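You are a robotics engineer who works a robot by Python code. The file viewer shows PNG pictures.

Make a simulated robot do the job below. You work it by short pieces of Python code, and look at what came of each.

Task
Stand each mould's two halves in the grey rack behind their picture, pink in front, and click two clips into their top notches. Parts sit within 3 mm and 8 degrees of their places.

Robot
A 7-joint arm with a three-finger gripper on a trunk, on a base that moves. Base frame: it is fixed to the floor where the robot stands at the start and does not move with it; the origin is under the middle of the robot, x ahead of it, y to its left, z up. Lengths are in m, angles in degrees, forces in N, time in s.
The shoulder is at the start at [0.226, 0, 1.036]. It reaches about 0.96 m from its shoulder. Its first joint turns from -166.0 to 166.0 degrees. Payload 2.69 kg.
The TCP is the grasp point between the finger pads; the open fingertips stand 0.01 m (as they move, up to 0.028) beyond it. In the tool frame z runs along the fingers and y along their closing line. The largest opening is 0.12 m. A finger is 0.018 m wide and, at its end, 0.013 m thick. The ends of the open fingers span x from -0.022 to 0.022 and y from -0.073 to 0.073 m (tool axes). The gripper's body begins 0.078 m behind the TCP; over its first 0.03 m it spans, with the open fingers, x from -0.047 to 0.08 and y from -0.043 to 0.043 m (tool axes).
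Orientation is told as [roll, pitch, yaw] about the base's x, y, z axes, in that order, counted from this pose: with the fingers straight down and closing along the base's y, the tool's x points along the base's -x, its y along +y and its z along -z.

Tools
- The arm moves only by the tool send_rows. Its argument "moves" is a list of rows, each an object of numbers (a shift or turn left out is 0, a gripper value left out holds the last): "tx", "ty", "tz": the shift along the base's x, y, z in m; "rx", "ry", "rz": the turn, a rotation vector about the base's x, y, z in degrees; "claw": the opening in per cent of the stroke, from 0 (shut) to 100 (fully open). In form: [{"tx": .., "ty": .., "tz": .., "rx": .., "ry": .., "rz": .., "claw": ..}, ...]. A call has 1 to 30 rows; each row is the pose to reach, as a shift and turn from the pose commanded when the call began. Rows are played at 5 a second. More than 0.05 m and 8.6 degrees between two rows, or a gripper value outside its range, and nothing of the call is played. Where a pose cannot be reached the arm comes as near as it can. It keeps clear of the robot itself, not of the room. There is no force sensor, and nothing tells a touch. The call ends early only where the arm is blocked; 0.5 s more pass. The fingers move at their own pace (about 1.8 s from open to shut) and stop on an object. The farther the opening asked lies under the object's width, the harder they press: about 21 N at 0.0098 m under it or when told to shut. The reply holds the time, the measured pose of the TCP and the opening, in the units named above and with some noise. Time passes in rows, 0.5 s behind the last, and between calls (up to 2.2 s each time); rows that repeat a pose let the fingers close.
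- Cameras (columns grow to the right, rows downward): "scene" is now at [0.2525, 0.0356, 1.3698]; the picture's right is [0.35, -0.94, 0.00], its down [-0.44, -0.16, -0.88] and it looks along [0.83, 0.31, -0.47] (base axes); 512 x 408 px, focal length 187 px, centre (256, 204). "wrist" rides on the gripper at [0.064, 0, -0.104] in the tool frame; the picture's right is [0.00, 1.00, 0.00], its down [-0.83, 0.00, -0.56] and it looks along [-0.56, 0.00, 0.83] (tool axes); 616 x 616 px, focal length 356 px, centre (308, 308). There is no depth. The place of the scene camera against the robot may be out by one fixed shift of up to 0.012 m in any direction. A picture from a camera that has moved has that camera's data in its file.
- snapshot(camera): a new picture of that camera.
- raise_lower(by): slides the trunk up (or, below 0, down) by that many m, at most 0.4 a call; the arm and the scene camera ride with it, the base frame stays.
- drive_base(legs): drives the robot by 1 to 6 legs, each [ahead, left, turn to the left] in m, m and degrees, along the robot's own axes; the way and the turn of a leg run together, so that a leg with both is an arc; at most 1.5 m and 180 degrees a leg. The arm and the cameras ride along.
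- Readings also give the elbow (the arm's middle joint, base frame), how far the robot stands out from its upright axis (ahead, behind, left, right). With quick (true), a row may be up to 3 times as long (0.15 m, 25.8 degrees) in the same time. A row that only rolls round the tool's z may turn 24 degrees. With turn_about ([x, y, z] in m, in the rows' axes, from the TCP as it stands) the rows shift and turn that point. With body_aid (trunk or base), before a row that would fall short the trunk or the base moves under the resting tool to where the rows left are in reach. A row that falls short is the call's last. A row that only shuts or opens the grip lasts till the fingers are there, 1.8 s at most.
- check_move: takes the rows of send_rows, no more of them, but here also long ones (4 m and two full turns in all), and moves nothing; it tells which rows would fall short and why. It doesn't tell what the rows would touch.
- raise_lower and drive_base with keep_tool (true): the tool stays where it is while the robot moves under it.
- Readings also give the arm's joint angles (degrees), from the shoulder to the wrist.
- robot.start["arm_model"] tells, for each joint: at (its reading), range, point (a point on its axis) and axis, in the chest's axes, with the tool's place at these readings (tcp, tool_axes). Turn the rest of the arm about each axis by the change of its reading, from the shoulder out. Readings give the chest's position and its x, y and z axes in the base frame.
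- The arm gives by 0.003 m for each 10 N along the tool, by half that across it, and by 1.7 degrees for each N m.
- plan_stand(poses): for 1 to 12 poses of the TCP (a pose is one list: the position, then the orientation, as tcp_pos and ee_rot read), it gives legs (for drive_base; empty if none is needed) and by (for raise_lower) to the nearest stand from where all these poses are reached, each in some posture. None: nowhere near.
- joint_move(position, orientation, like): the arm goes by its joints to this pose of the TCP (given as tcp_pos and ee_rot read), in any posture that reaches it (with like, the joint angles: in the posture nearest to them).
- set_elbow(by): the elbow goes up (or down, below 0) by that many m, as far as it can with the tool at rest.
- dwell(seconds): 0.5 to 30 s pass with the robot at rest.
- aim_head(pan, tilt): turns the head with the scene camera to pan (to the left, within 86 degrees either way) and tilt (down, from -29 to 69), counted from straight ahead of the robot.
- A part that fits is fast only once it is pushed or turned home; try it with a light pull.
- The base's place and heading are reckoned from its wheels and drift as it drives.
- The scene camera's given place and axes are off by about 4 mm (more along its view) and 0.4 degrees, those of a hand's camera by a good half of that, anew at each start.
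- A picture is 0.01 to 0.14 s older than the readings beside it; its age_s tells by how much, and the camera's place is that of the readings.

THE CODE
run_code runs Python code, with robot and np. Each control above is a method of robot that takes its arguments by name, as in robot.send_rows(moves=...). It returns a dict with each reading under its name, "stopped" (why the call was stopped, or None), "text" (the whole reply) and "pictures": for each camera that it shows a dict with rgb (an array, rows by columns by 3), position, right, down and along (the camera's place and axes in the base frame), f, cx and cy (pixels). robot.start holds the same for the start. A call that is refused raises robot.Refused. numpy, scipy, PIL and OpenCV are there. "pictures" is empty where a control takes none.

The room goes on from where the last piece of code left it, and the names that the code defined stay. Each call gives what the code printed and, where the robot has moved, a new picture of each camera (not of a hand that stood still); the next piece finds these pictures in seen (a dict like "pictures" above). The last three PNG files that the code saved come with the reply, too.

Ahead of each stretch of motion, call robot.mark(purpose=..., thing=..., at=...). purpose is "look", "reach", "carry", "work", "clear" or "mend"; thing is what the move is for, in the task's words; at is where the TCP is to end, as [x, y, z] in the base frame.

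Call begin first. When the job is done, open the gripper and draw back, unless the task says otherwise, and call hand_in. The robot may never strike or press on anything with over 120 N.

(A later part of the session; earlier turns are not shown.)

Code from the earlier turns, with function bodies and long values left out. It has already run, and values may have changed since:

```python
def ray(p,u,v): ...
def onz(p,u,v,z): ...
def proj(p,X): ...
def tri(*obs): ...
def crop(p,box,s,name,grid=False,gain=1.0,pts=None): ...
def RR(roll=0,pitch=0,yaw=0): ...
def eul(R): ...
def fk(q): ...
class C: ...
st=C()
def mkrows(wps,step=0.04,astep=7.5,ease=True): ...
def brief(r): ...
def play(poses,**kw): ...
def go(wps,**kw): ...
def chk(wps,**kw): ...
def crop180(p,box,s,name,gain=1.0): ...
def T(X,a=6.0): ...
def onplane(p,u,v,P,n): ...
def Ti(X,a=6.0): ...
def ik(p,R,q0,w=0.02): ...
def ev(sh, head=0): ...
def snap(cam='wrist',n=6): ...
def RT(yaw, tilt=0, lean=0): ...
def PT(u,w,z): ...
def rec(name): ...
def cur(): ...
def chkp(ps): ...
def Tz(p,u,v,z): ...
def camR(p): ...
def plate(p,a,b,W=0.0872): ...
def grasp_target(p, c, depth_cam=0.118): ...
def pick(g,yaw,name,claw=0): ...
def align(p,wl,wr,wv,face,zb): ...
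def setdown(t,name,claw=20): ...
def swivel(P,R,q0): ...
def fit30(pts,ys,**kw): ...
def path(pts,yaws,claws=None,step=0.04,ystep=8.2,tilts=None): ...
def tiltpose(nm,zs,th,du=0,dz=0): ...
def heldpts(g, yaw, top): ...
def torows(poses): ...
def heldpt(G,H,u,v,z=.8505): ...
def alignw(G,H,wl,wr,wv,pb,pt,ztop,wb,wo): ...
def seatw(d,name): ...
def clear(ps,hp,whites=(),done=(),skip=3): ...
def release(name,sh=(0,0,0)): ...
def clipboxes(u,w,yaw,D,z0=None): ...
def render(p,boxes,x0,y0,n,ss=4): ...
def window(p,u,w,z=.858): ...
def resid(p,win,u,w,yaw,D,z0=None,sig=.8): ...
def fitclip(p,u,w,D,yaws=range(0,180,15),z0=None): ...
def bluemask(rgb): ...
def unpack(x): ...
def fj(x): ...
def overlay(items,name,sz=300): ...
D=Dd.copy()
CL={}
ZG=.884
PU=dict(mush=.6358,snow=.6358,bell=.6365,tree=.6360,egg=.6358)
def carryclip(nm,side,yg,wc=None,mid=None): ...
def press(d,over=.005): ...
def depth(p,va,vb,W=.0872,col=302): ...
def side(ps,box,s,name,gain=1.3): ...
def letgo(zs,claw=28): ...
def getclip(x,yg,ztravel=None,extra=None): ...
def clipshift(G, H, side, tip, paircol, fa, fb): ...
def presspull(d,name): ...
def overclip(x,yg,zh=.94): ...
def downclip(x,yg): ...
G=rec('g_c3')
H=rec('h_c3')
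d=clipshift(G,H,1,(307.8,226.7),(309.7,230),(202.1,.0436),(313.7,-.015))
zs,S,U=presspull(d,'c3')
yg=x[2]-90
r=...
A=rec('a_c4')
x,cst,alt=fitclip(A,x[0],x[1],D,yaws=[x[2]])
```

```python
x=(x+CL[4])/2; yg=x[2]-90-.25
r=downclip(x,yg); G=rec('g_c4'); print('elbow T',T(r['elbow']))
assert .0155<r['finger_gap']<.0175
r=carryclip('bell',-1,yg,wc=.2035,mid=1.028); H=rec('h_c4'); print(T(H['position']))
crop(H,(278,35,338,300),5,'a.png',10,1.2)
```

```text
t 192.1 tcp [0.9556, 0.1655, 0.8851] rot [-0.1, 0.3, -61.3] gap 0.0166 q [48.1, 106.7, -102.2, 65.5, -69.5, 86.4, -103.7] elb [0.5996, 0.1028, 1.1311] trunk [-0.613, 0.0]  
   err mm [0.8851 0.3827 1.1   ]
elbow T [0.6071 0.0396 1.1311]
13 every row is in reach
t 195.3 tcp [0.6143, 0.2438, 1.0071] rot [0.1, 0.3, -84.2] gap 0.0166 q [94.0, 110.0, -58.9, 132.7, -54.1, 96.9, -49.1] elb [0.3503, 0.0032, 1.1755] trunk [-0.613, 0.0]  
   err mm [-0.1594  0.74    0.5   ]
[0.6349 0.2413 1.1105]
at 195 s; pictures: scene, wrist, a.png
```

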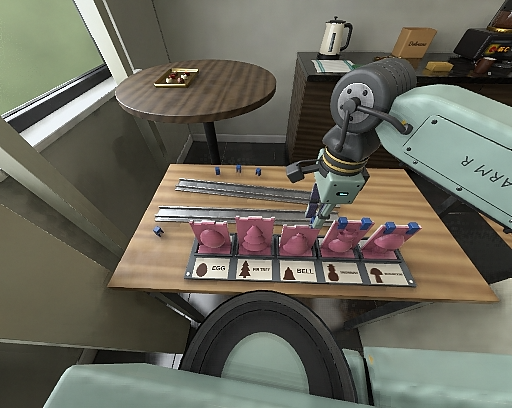

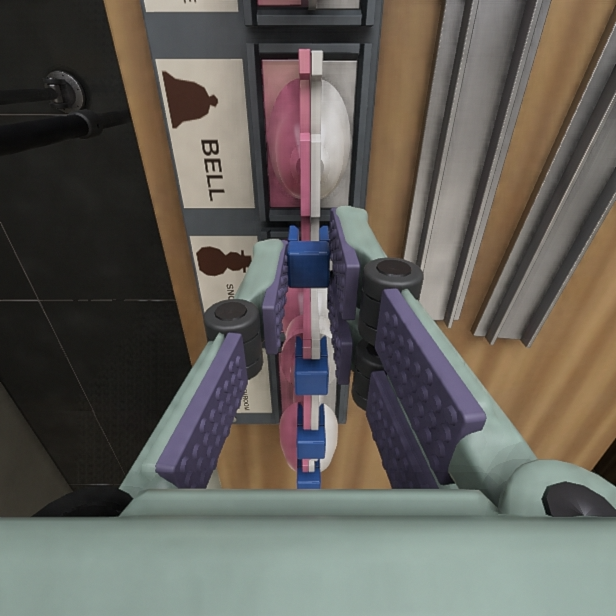

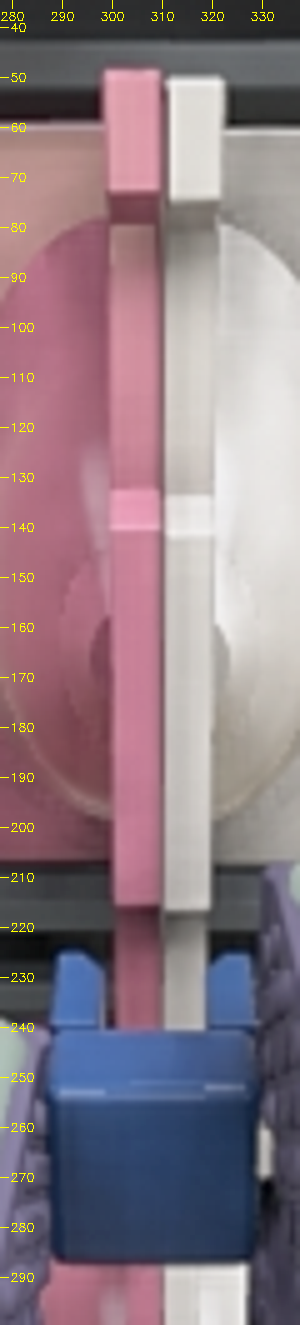

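```python
d=clipshift(G,H,-1,(308,225.2),(309.6,225),(49,.0436),(216.3,-.015)); d[2]-=.0005
zs,S,U=presspull(d,'c4')
side([S,U],(278,130,338,320),5,'a.png')
```

```text
top 0.9603 clip tip [0.6353 0.1788 0.9636] shift [ 0.0008 -0.0004 -0.0247]
t 197.2 tcp [0.614, 0.2437, 0.9818] rot [0.1, 0.5, -84.1] gap 0.0166 q [93.9, 108.4, -62.4, 135.0, -57.3, 94.8, -48.5] elb [0.3497, -0.0017, 1.1641] trunk [-0.613, 0.0]  
   err mm [-1.2556  0.9837  5.4043]
t 198.1 tcp [0.6144, 0.2417, 0.986] rot [-0.1, 0.3, -84.1] gap 0.0166 q [94.1, 109.3, -61.8, 134.3, -56.3, 94.9, -49.1] elb [0.351, 0.0015, 1.1724] trunk [-0.613, 0.0]  
   err mm [-0.8556 -1.0163  0.1043]
at 198 s; pictures: scene, wrist, a.png
```

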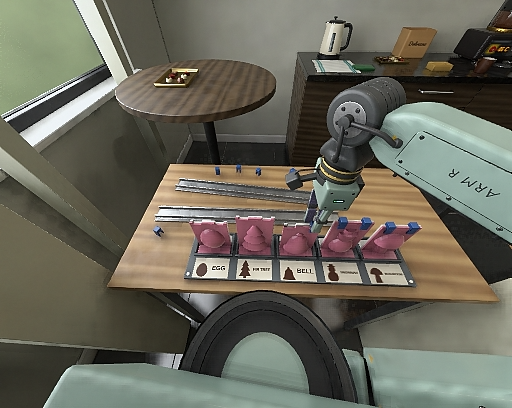

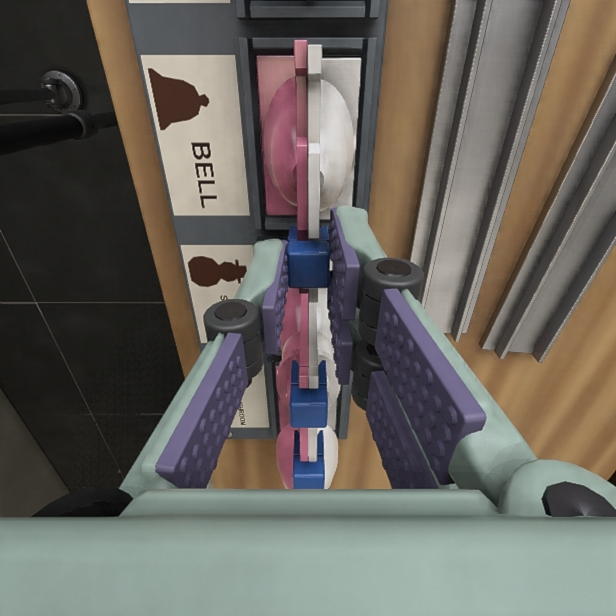

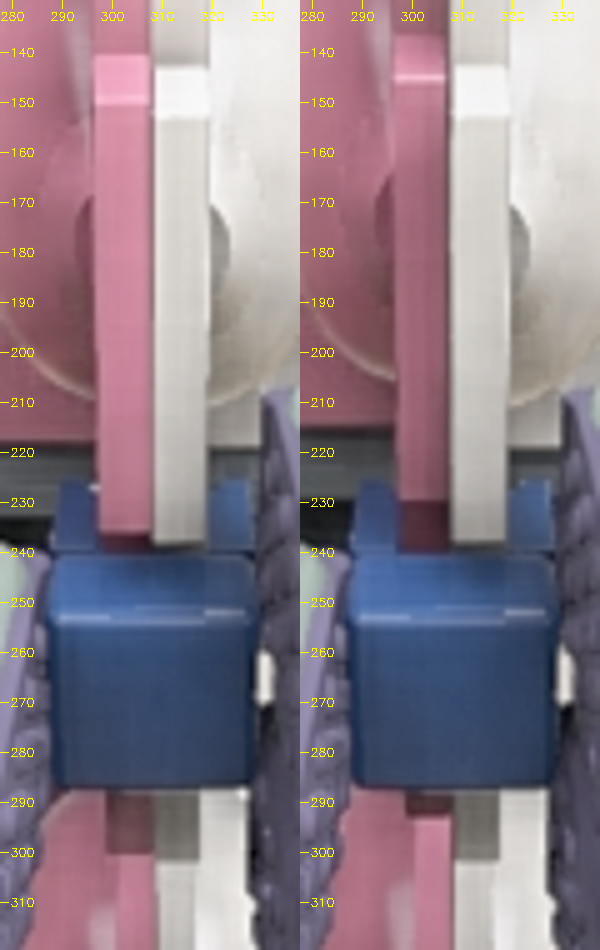

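```python
r=letgo(zs)
x=CL[5];yg=x[2]-90
r=getclip(x,yg); G=rec('g_c5'); print('elbow T',T(r['elbow']))
assert .0155<r['finger_gap']<.0175
r=carryclip('bell',1,yg,wc=.2035,mid=1.022); H=rec('h_c5'); print(T(H['position']))
crop(H,(278,180,338,330),7,'a.png',10,1.2)
```

```text
t 199.2 tcp [0.6157, 0.2425, 0.9835] rot [-0.1, 0.3, -84.2] gap 0.0334 q [94.2, 109.1, -62.2, 134.7, -56.8, 94.6, -48.9] elb [0.3507, 0.0004, 1.1695] trunk [-0.613, 0.0]  
   err mm [ 0.4444 -0.2163  2.1043]
14 every row is in reach
t 203.3 tcp [0.9275, 0.2823, 0.8835] rot [0.1, 0.0, -138.5] gap 0.0166 q [46.4, 103.9, -93.8, 81.0, -75.7, 88.6, -7.4] elb [0.6071, 0.1072, 1.1202] trunk [-0.613, 0.0]  
   err mm [ 0.0428  0.8123 -0.5   ]
elbow T [0.615  0.0432 1.1202]
12 every row is in reach
t 206.2 tcp [0.6094, 0.2949, 1.0055] rot [-0.1, 0.2, -83.9] gap 0.0166 q [82.1, 104.9, -55.5, 135.0, -54.3, 101.8, -34.4] elb [0.4196, 0.0001, 1.1449] trunk [-0.613, 0.0]  
   err mm [ 0.3761  0.1249 -1.1   ]
[0.6368 0.2914 1.1104]
at 206 s; pictures: scene, wrist, a.png
```

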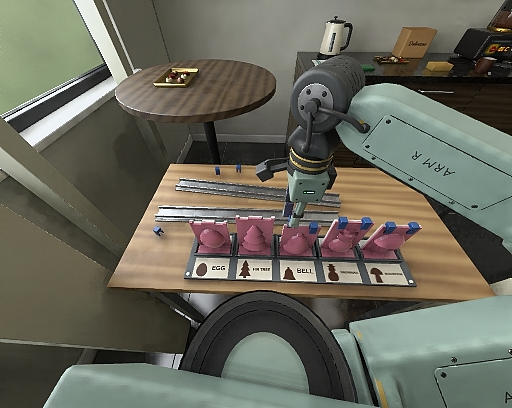

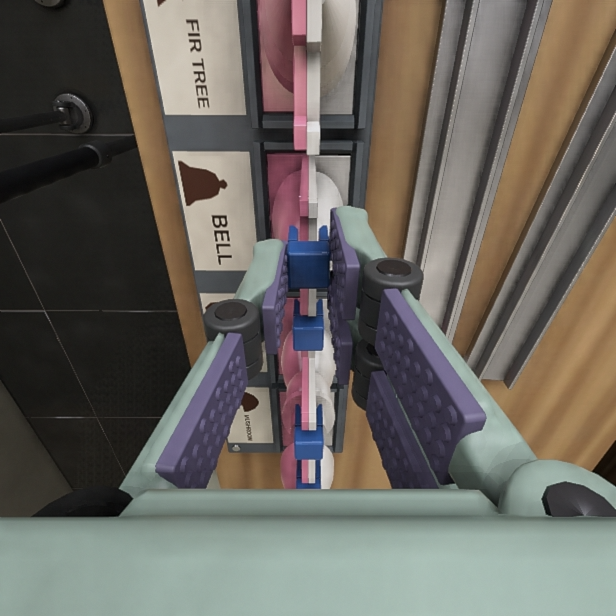

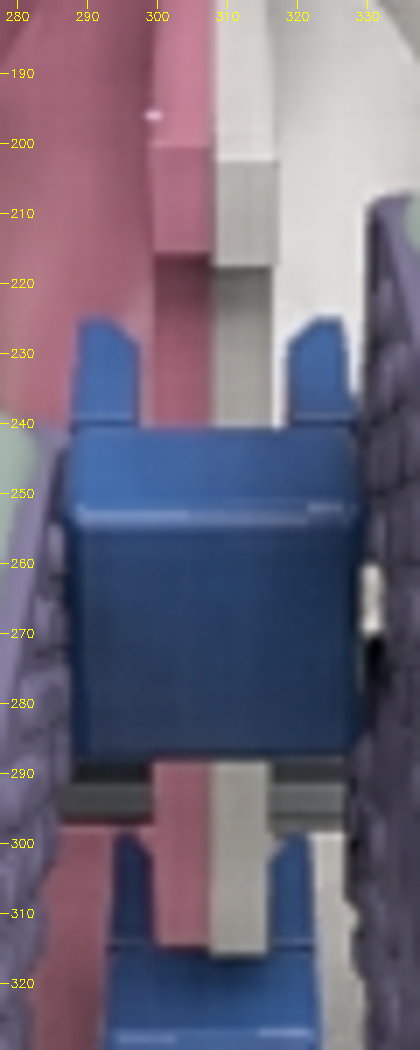

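```python
def presspull(d,name):
    assert np.abs(d[:2]).max()<.0035 and -.033<d[2]<-.022
    zs=cur()[2]+d[2]
    r=press(d,.005); S=rec('p_'+name); c0=cur()
    robot.mark(purpose="work",thing="clip (light pull)",at=PT(c0[0],c0[1],zs+.004).tolist())
    r=go([(PT(c0[0],c0[1],zs+.004),None,None,.005)]); U=rec('u_'+name)
    return zs,S,U
d=clipshift(G,H,1,(307.7,225),(307.9,225),(201.3,.0436),(315.5,-.015)); d[2]-=.0008
zs,S,U=presspull(d,'c5')
side([S,U],(278,190,338,390),5,'a.png')
```

```text
top 0.9606 clip tip [0.6367 0.2289 0.9631] shift [ 0.0001 -0.0004 -0.024 ]
t 208.0 tcp [0.6084, 0.2941, 0.9802] rot [0.1, 0.0, -83.9] gap 0.0166 q [82.4, 102.9, -58.7, 137.8, -57.8, 99.9, -33.9] elb [0.4202, -0.0003, 1.135] trunk [-0.613, 0.0]  
   err mm [-0.7486 -0.3182  3.3624]
t 208.8 tcp [0.6086, 0.2951, 0.9851] rot [0.0, 0.1, -83.9] gap 0.0166 q [82.3, 103.3, -57.9, 137.2, -56.8, 100.3, -33.8] elb [0.4186, -0.0049, 1.1365] trunk [-0.613, 0.0]  
   err mm [-0.5486  0.6818 -0.7376]
at 209 s; pictures: scene, wrist, a.png
```

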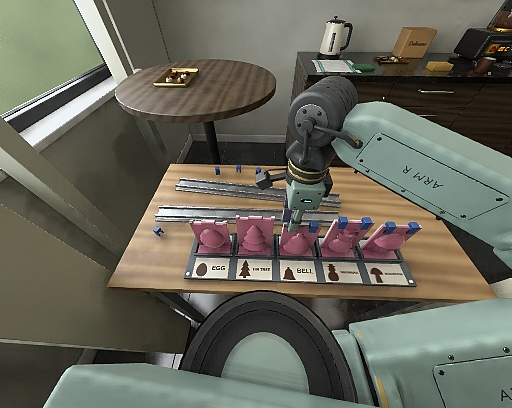

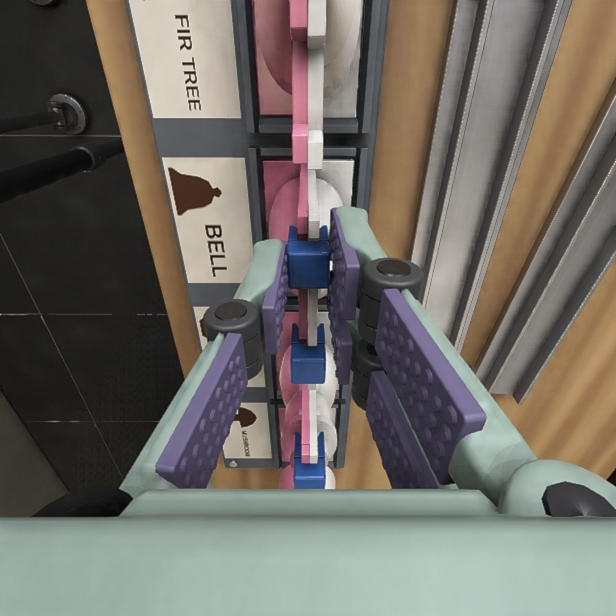

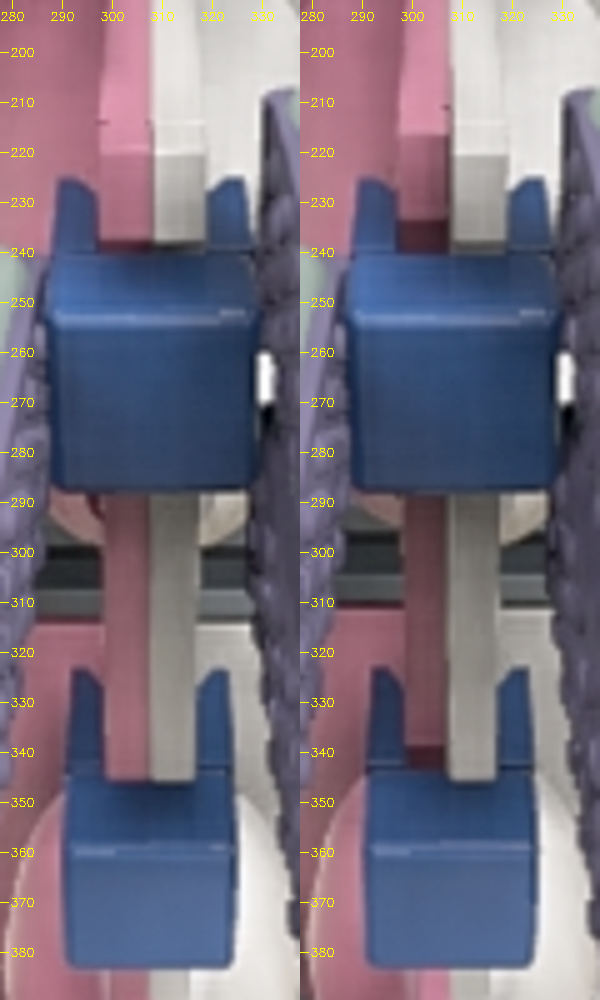

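```python
r=letgo(zs-.0008)
x=CL[6];yg=x[2]-270
def getclip(x,yg,ztravel=None,k=.3):
    c0=cur(); zt=max(c0[2]+.04,ztravel or 0)
    robot.mark(purpose="reach",thing="clip",at=PT(x[0],x[1],ZG).tolist())
    f=lambda a:c0[:2]+(x[:2]-c0[:2])*a
    L=np.linalg.norm(f(1)-f(0)); a1=min(.5,.07/L)
    ps=path([c0,(c0[0],c0[1],c0[2]+.030),(*f(a1),zt),(*f(1-.012/L),.945),(x[0],x[1],.905),(x[0],x[1],ZG)],[-90,-90,-90+(yg+90)*k,yg-np.sign(yg+90)*min(8,abs(yg+90)),yg,yg],claws=[28]*6,step=[.016,.035,.042,.022,.011])
    chkp(ps); r=play(ps+[(ps[-1][0],ps[-1][1],0)]); return r
r=getclip(x,yg,1.03,.18); G=rec('g_c6'); print('elbow T',T(r['elbow']))
assert .0155<r['finger_gap']<.0175
r=carryclip('tree',-1,yg,wc=.3165); H=rec('h_c6'); print(T(H['position']))
crop(H,(278,35,338,300),5,'a.png',10,1.2)
```

```text
t 209.9 tcp [0.6092, 0.2952, 0.9807] rot [0.0, 0.0, -83.9] gap 0.0335 q [82.4, 103.1, -58.4, 137.7, -57.4, 100.1, -33.7] elb [0.4193, -0.0039, 1.1342] trunk [-0.613, 0.0]  
   err mm [ 0.0514  0.7818 -0.3376]
21 every row is in reach
t 215.2 tcp [0.9123, 0.4144, 0.8841] rot [0.0, -0.1, 149.0] gap 0.0162 q [34.9, 105.0, -94.2, 84.1, -74.6, 87.6, 79.5] elb [0.6488, 0.1657, 1.1252] trunk [-0.613, 0.0]  
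   err mm [0.0379 0.7768 0.1   ]
elbow T [0.6626 0.097  1.1252]
21 every row is in reach
t 219.8 tcp [0.6009, 0.3563, 1.039] rot [-0.2, 0.0, -84.1] gap 0.0162 q [68.4, 106.0, -50.2, 132.8, -49.8, 105.3, -19.9] elb [0.4939, 0.0325, 1.1565] trunk [-0.613, 0.0]  
   err mm [-1.2504  0.9113  1.    ]
[0.6355 0.3539 1.1425]
at 220 s; pictures: scene, wrist, a.png
```

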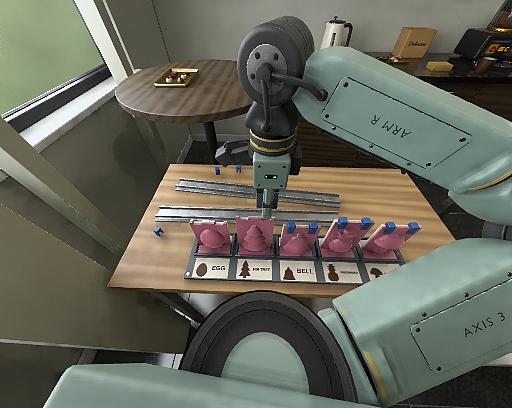

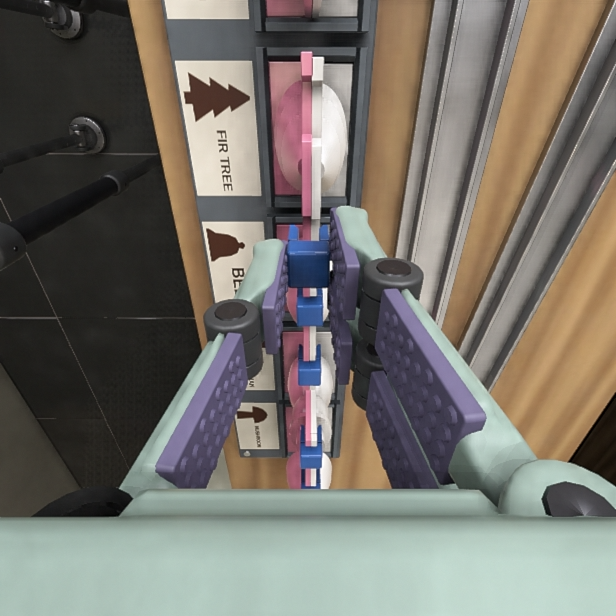

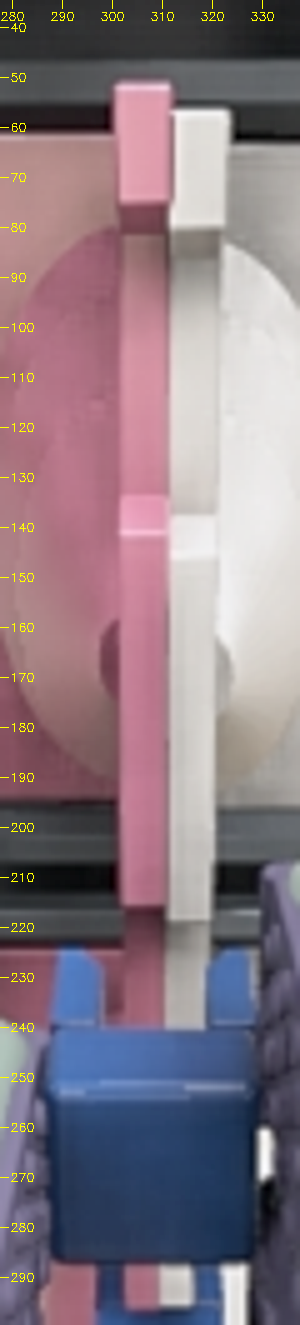

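```python
d=clipshift(G,H,-1,(308,224.5),(310.7,225),(53.9,.0436),(217.2,-.015)); d[2]-=.0008
zs,S,U=presspull(d,'c6')
side([S,U],(278,130,338,320),5,'a.png')
```

```text
top 0.9899 clip tip [0.6352 0.2912 0.9954] shift [ 0.0012 -0.0019 -0.0269]
t 221.6 tcp [0.604, 0.3551, 1.0105] rot [-0.1, 0.0, -84.1] gap 0.0162 q [71.3, 106.9, -54.7, 135.8, -52.3, 100.2, -22.3] elb [0.4752, 0.0291, 1.1591] trunk [-0.613, 0.0]  
   err mm [0.4274 1.4863 5.2279]
t 222.4 tcp [0.6043, 0.3541, 1.0135] rot [-0.2, 0.0, -84.1] gap 0.0162 q [71.2, 107.2, -54.2, 135.2, -51.8, 100.6, -22.4] elb [0.4776, 0.0275, 1.1626] trunk [-0.613, 0.0]  
   err mm [ 0.7274  0.4863 -0.7721]
at 222 s; pictures: scene, wrist, a.png
```

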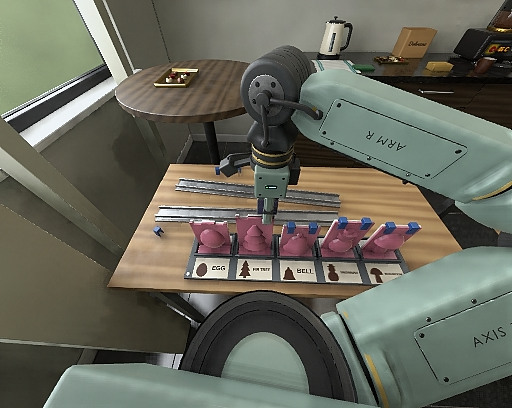

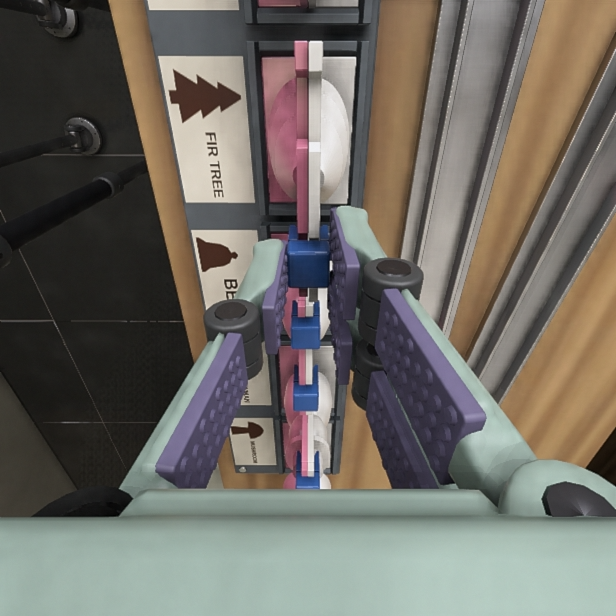

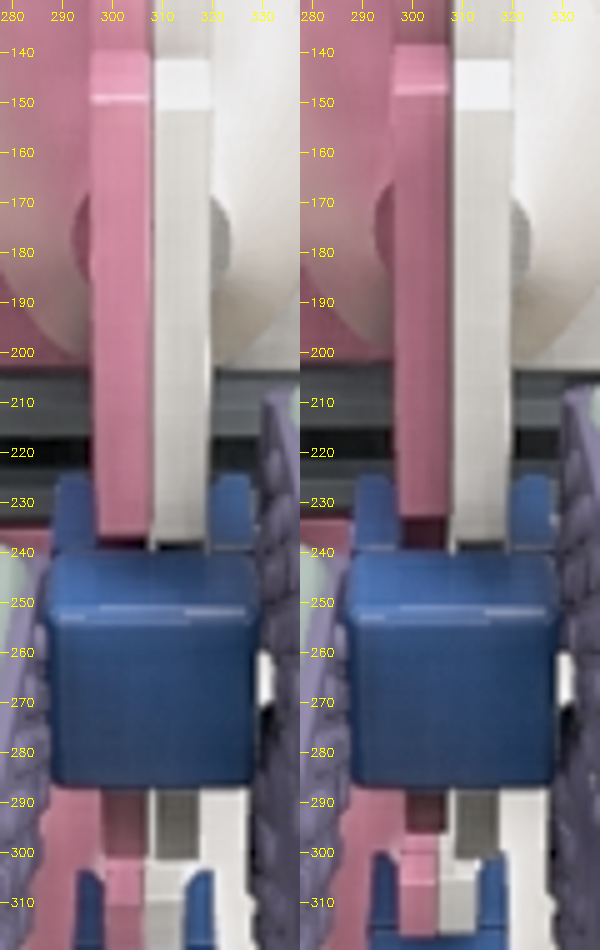

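```python
r=letgo(zs)
x=CL[7];yg=x[2]-270
r=getclip(x,yg,None,.2); G=rec('g_c7'); print('elbow T',T(r['elbow']))
assert .0155<r['finger_gap']<.0175
r=carryclip('tree',1,yg,wc=.3155); H=rec('h_c7'); print(T(H['position']))
crop(H,(278,180,338,330),7,'a.png',10,1.2)
```

```text
t 223.5 tcp [0.6033, 0.3541, 1.0118] rot [-0.1, 0.0, -84.1] gap 0.0334 q [71.3, 107.0, -54.5, 135.7, -52.2, 100.4, -22.3] elb [0.4791, 0.0265, 1.16] trunk [-0.613, 0.0]  
   err mm [-0.2726  0.4863  1.5279]
17 every row is in reach
t 228.0 tcp [0.9193, 0.4927, 0.8845] rot [0.4, -0.1, 179.1] gap 0.0164 q [23.9, 106.5, -97.8, 77.8, -72.4, 86.4, 53.4] elb [0.6708, 0.228, 1.1341] trunk [-0.613, 0.0]  
   err mm [-0.2553  0.1822  0.5   ]
elbow T [0.691  0.1566 1.1341]
17 every row is in reach
t 231.9 tcp [0.5974, 0.4066, 1.0368] rot [0.0, 0.0, -84.2] gap 0.0164 q [59.0, 108.1, -51.5, 132.4, -49.7, 103.1, -10.9] elb [0.5396, 0.0643, 1.1684] trunk [-0.613, 0.0]  
   err mm [ 0.5805  0.4907 -1.2   ]
[0.6371 0.4042 1.1417]
at 232 s; pictures: scene, wrist, a.png
```

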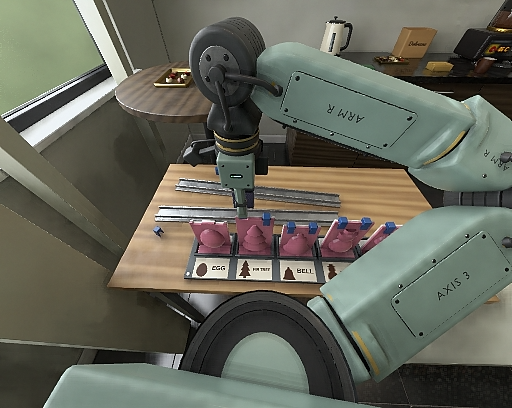

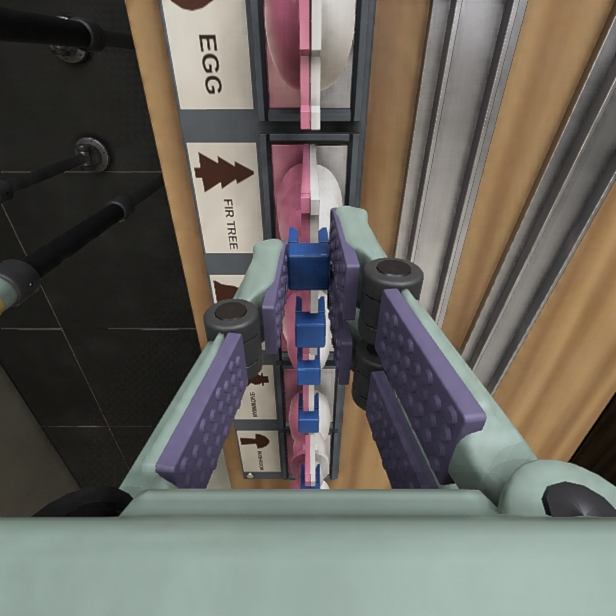

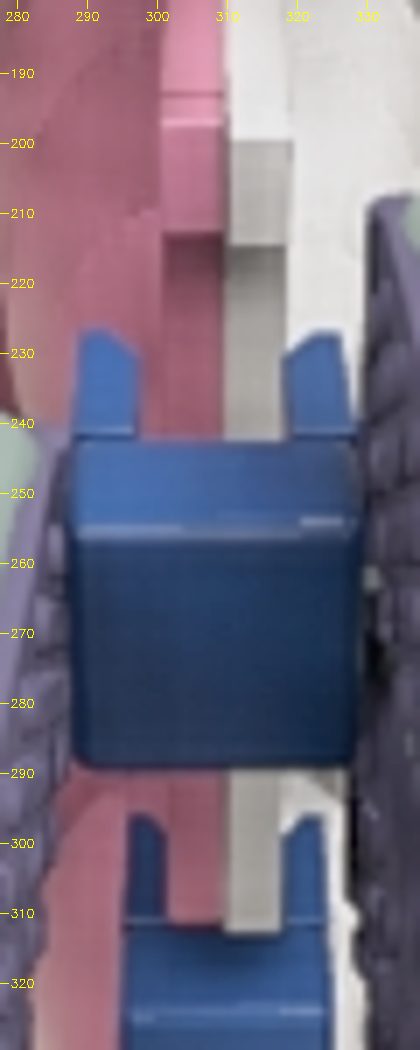

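```python
d=clipshift(G,H,1,(307.5,226.8),(309.5,225),(198.6,.0436),(312.3,-.015)); d[2]-=.0008
zs,S,U=presspull(d,'c7')
side([S,U],(278,190,338,390),5,'a.png')
```

```text
top 0.9903 clip tip [0.637  0.3403 0.9947] shift [ 0.0009  0.001  -0.0258]
t 233.9 tcp [0.598, 0.4069, 1.0097] rot [0.0, 0.0, -84.3] gap 0.0164 q [58.9, 106.4, -54.8, 135.3, -53.0, 100.9, -10.3] elb [0.5401, 0.0654, 1.1561] trunk [-0.613, 0.0]  
   err mm [ 0.3834 -0.3178  3.323 ]
t 234.7 tcp [0.5989, 0.4064, 1.015] rot [0.0, 0.0, -84.2] gap 0.0164 q [58.9, 106.7, -54.1, 134.7, -52.3, 101.4, -10.5] elb [0.5393, 0.0627, 1.1589] trunk [-0.613, 0.0]  
   err mm [ 1.2834 -0.8178 -0.377 ]
at 235 s; pictures: scene, wrist, a.png
```

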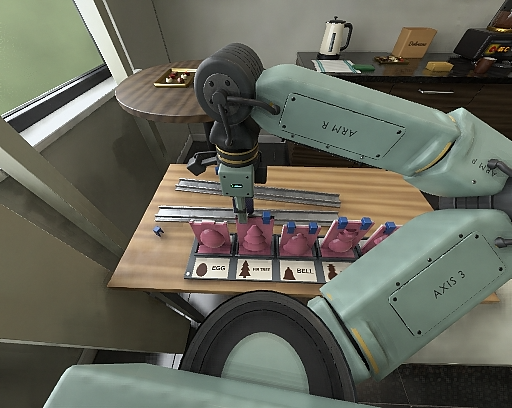

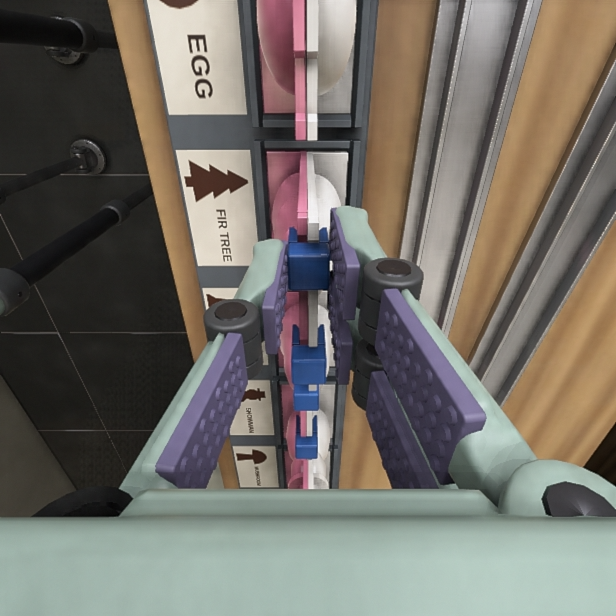

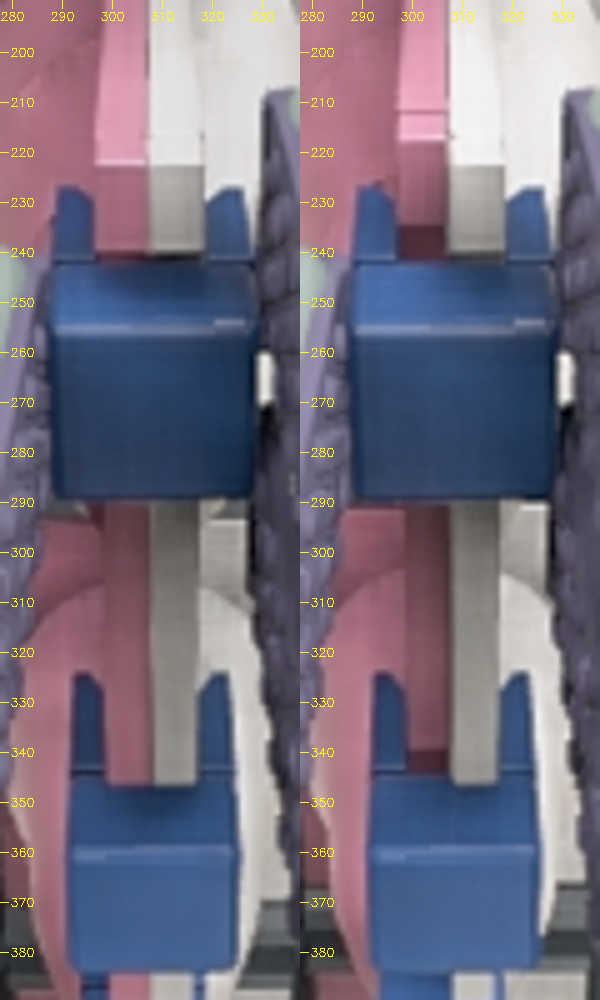

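```python
r=letgo(zs-.0008)
x=CL[8].copy();x[2]=14;yg=x[2]-90
r=getclip(x,yg,None,.2); G=rec('g_c8'); print('elbow T',T(r['elbow']))
assert .0155<r['finger_gap']<.0175
r=carryclip('egg',-1,yg,wc=.4275,mid=1.032); H=rec('h_c8'); print(T(H['position']))
crop(H,(278,35,338,300),5,'a.png',10,1.2)
```

```text
t 235.7 tcp [0.5982, 0.4075, 1.0121] rot [-0.1, 0.0, -84.2] gap 0.0336 q [59.0, 106.4, -54.5, 135.3, -52.6, 101.0, -10.3] elb [0.5401, 0.062, 1.1574] trunk [-0.613, 0.0]  
   err mm [0.5834 0.2822 1.523 ]
14 every row is in reach
t 239.6 tcp [0.895, 0.5703, 0.8845] rot [0.1, 0.0, -70.0] gap 0.0168 q [16.4, 99.1, -88.5, 77.3, -81.5, 93.3, -48.5] elb [0.6919, 0.27, 1.0946] trunk [-0.613, 0.0]  
   err mm [-1.3509 -0.6252  0.5   ]
elbow T [0.7163 0.1962 1.0946]
12 every row is in reach
t 242.4 tcp [0.5894, 0.4662, 1.0157] rot [-0.1, 0.1, -84.0] gap 0.0164 q [48.8, 111.4, -57.2, 132.8, -51.8, 97.0, -3.0] elb [0.5799, 0.1087, 1.1845] trunk [-0.613, 0.0]  
   err mm [-0.9488  0.4403  1.9   ]
[0.634  0.4651 1.1195]
at 242 s; pictures: scene, wrist, a.png
```

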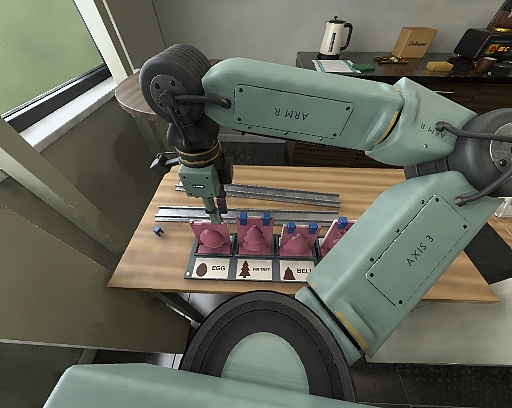

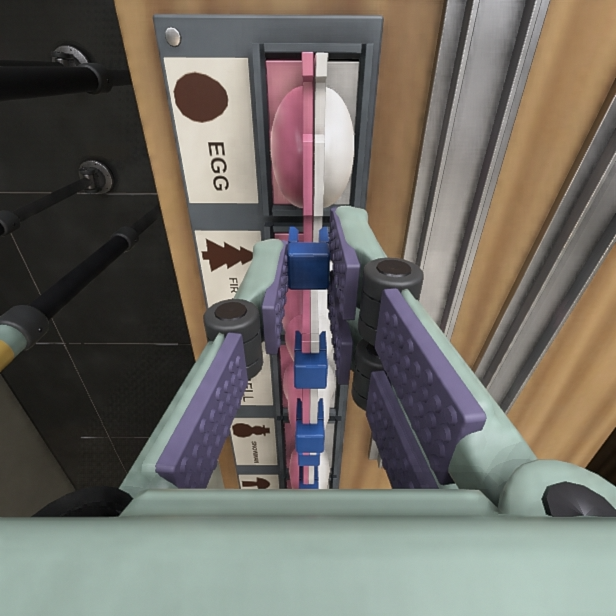

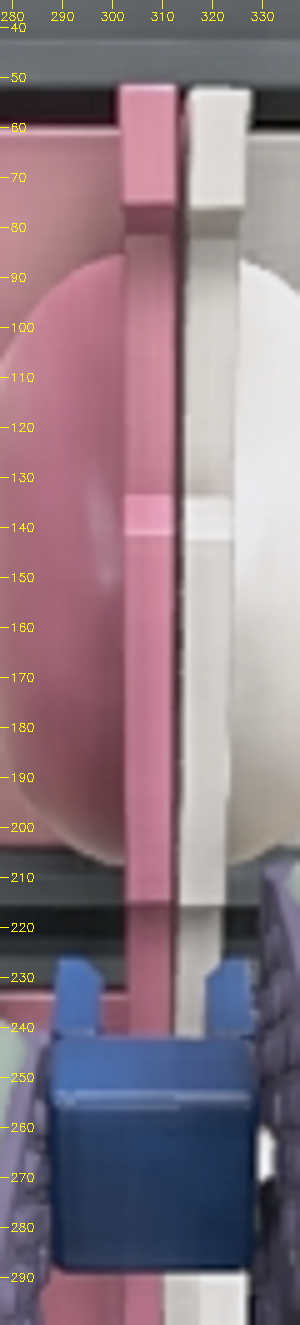

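```python
d=clipshift(G,H,-1,(308,226.3),(312.1,225),(51.9,.0436),(215.3,-.015)); d[2]-=.0008
zs,S,U=presspull(d,'c8')
side([S,U],(278,35,338,320),4,'a.png')
```

```text
top 0.9661 clip tip [0.6341 0.4016 0.9723] shift [ 0.0019 -0.0005 -0.0276]
t 244.2 tcp [0.5925, 0.4657, 0.987] rot [0.0, 0.1, -83.9] gap 0.0164 q [48.9, 109.6, -61.0, 135.6, -55.7, 94.4, -2.7] elb [0.5867, 0.1056, 1.1735] trunk [-0.613, 0.0]  
   err mm [0.1917 0.2175 6.6197]
t 245.0 tcp [0.5909, 0.4646, 0.987] rot [-0.2, 0.1, -83.9] gap 0.0164 q [48.9, 109.8, -60.6, 135.3, -55.1, 94.7, -2.8] elb [0.5848, 0.1076, 1.1744] trunk [-0.613, 0.0]  
   err mm [-1.4083 -0.8825 -2.3803]
at 245 s; pictures: scene, wrist, a.png
```

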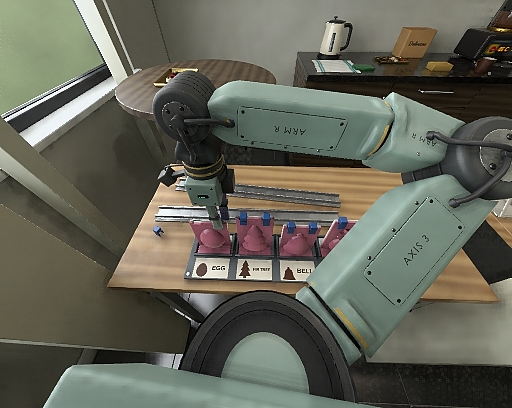

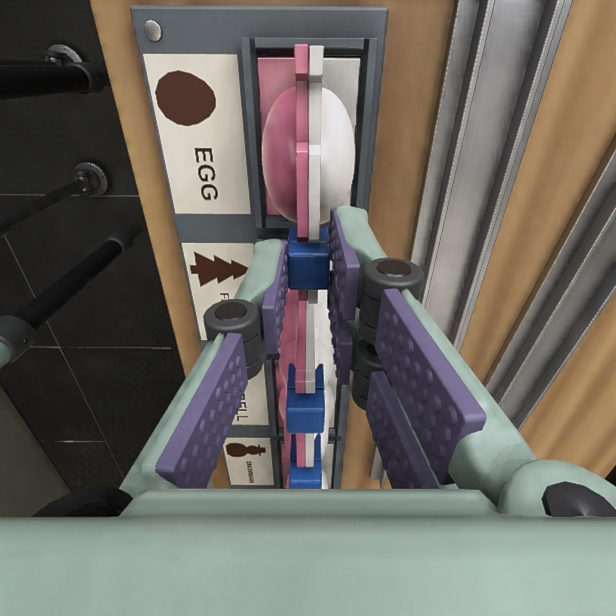

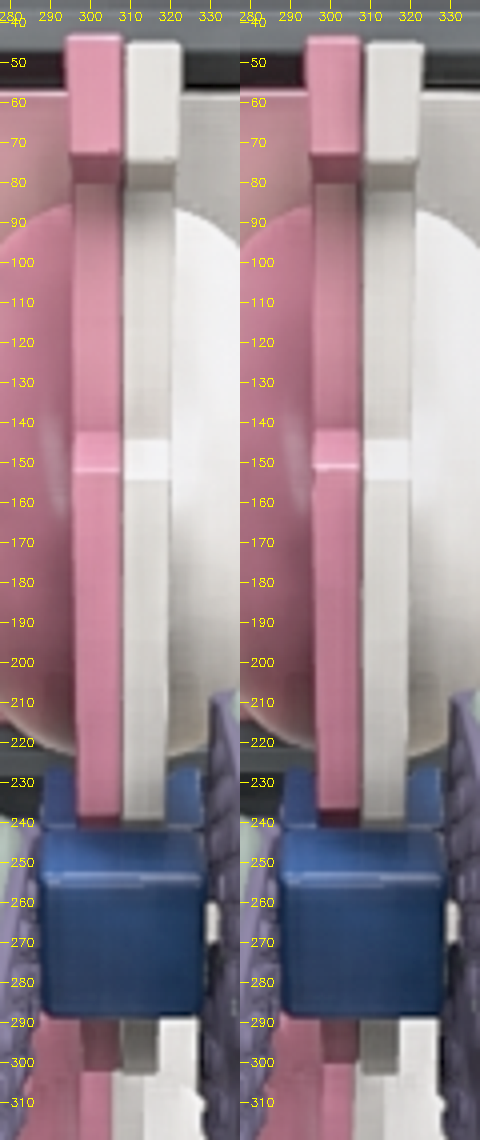

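```python
r=letgo(zs+.0008)
x=CL[9].copy();yg=x[2]-90
r=getclip(x,yg,1.035,.2); G=rec('g_c9'); print('elbow T',T(r['elbow']))
assert .0155<r['finger_gap']<.0175
PU['egg']=.6368
r=carryclip('egg',1,yg,wc=.4275); H=rec('h_c9'); print(T(H['position']))
crop(H,(278,180,338,330),7,'a.png',10,1.2)
```

```text
t 246.2 tcp [0.5916, 0.465, 0.9881] rot [-0.3, 0.1, -83.9] gap 0.0338 q [48.8, 109.7, -60.8, 135.5, -55.4, 94.6, -2.7] elb [0.5854, 0.1059, 1.1757] trunk [-0.613, 0.0]  
   err mm [-0.7083 -0.4825  1.9197]
11 every row is in reach
t 249.5 tcp [0.6054, 0.6718, 0.8831] rot [0.0, 0.1, -108.4] gap 0.0162 q [8.9, 104.6, -85.8, 117.6, -75.1, 86.8, 37.3] elb [0.6881, 0.3175, 1.1269] trunk [-0.613, 0.0]  
   err mm [-0.6837  1.7765 -0.9   ]
elbow T [0.7175 0.2438 1.1269]
8 every row is in reach
t 251.5 tcp [0.5845, 0.5162, 1.0126] rot [-0.1, 0.0, -84.1] gap 0.0162 q [34.2, 106.5, -58.5, 129.8, -56.5, 101.7, 8.2] elb [0.6411, 0.172, 1.1549] trunk [-0.613, 0.0]  
   err mm [-1.4079 -1.3794 -1.2   ]
[0.6338 0.5158 1.1162]
at 252 s; pictures: scene, wrist, a.png
```

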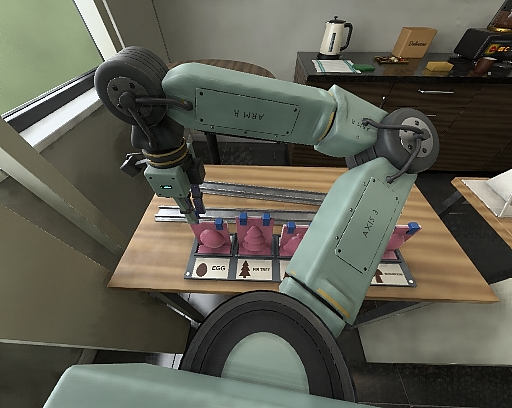

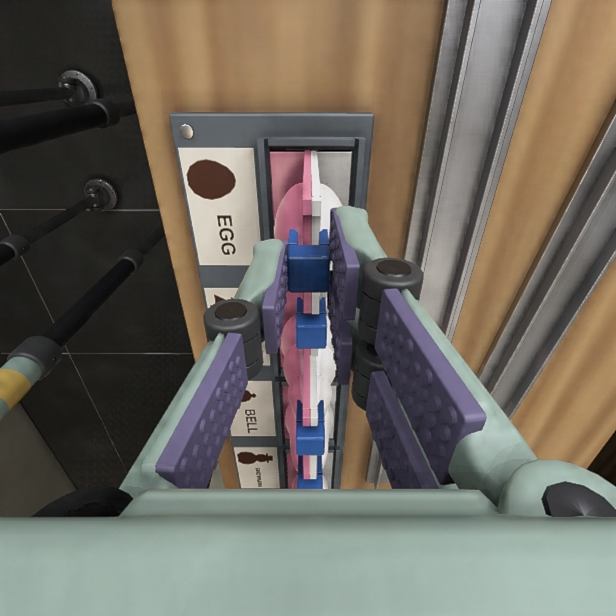

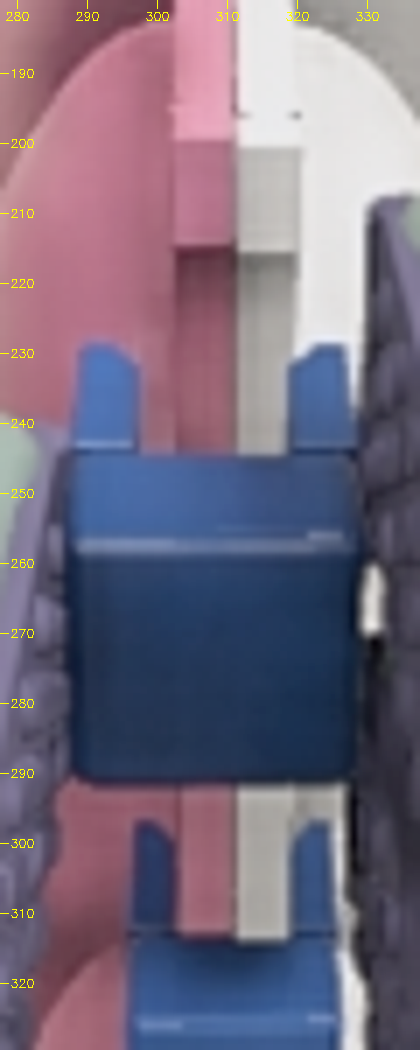

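```python
d=clipshift(G,H,1,(307.8,228.8),(311.1,225),(200.1,.0436),(313.7,-.015)); d[2]-=.0003
zs,S,U=presspull(d,'c9')
side([S,U],(278,190,338,390),5,'a.png')
```

```text
top 0.9656 clip tip [0.6336 0.4508 0.9694] shift [ 0.0015  0.0015 -0.0252]
t 253.4 tcp [0.587, 0.5197, 0.9851] rot [-0.1, 0.0, -84.1] gap 0.0162 q [34.2, 104.7, -62.1, 132.0, -60.0, 99.5, 8.4] elb [0.6439, 0.1701, 1.1421] trunk [-0.613, 0.0]  
   err mm [-0.2408  0.5038  1.7999]
t 254.1 tcp [0.5875, 0.5206, 0.9933] rot [-0.1, 0.0, -84.1] gap 0.0162 q [34.0, 105.3, -61.2, 131.3, -59.1, 100.1, 8.3] elb [0.6438, 0.1714, 1.146] trunk [-0.613, 0.0]  
   err mm [0.2592 1.4038 0.9999]
at 254 s; pictures: scene, wrist, a.png
```

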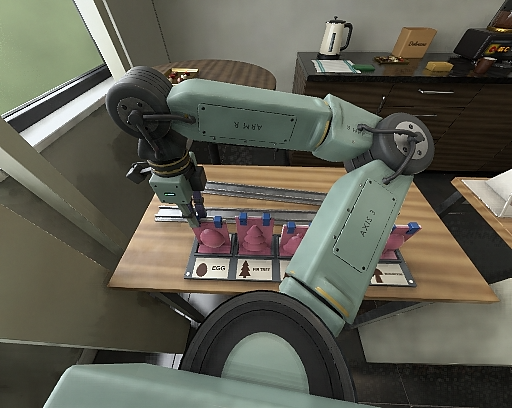

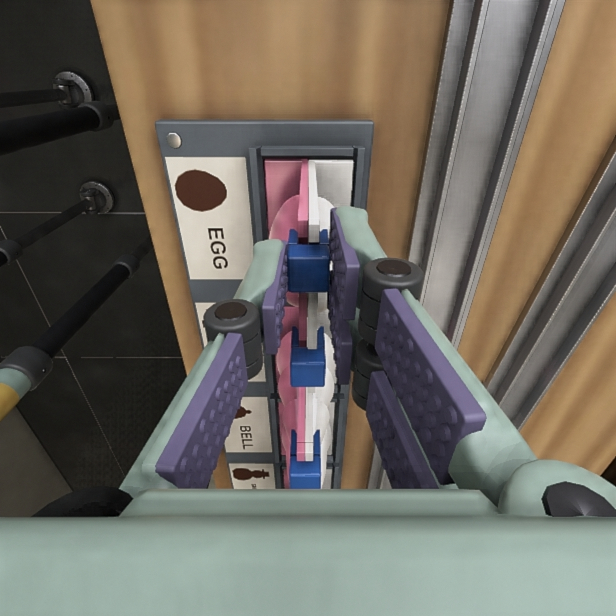

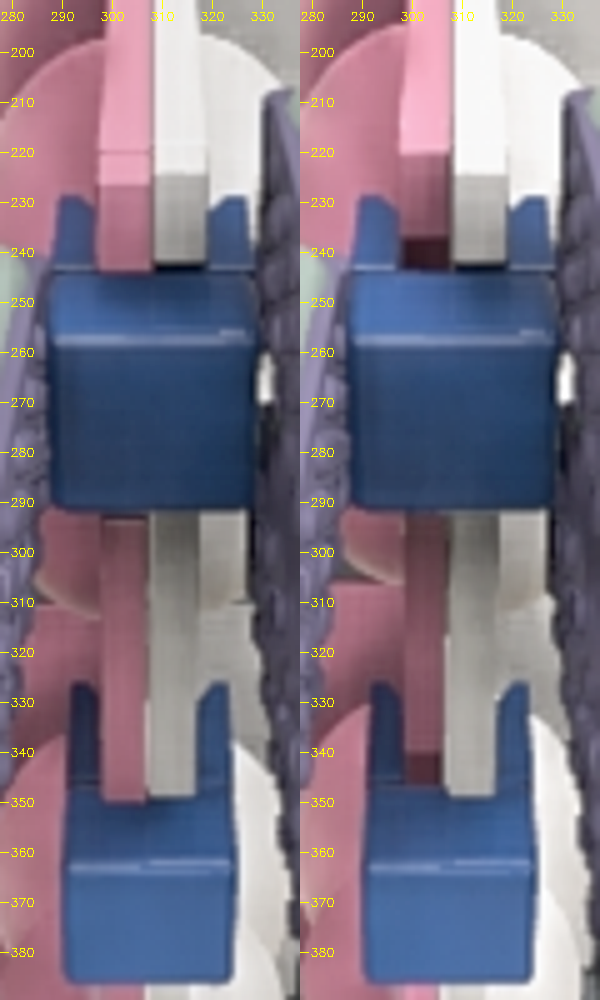

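```python
r=letgo(zs-.002)
c0=cur()
robot.mark(purpose="clear",thing="moulds",at=PT(.62,.52,1.10).tolist())
ps=path([c0,c0+[0,0,.035],(.63,.48,1.07),(.62,.52,1.10)],[-90]*4,claws=[28,28,100,100],step=[.016,.03,.03])
chkp(ps); r=play(ps+[ps[-1]]*2)
F=rec('final'); FS=snap('scene')
crop(F,(220,120,420,490),4,'a.png',10,1.2)
crop(FS,(170,190,430,295),6,'b.png',0,1.2)
```

```text
t 255.2 tcp [0.5874, 0.5189, 0.9882] rot [-0.1, -0.1, -84.1] gap 0.0335 q [34.1, 105.0, -61.9, 131.8, -59.7, 99.7, 8.4] elb [0.6418, 0.1715, 1.1473] trunk [-0.613, 0.0]  
   err mm [ 0.1592 -0.2962  1.8999]
6 every row is in reach
t 257.0 tcp [0.5636, 0.5819, 1.1011] rot [0.0, -0.1, -84.2] gap 0.1198 q [22.8, 118.2, -55.7, 115.1, -48.8, 104.4, 11.0] elb [0.6378, 0.2461, 1.2234] trunk [-0.613, 0.0]  
   err mm [ 1.3512 -0.059   1.1   ]
at 257 s; pictures: scene, wrist, a.png, b.png
```

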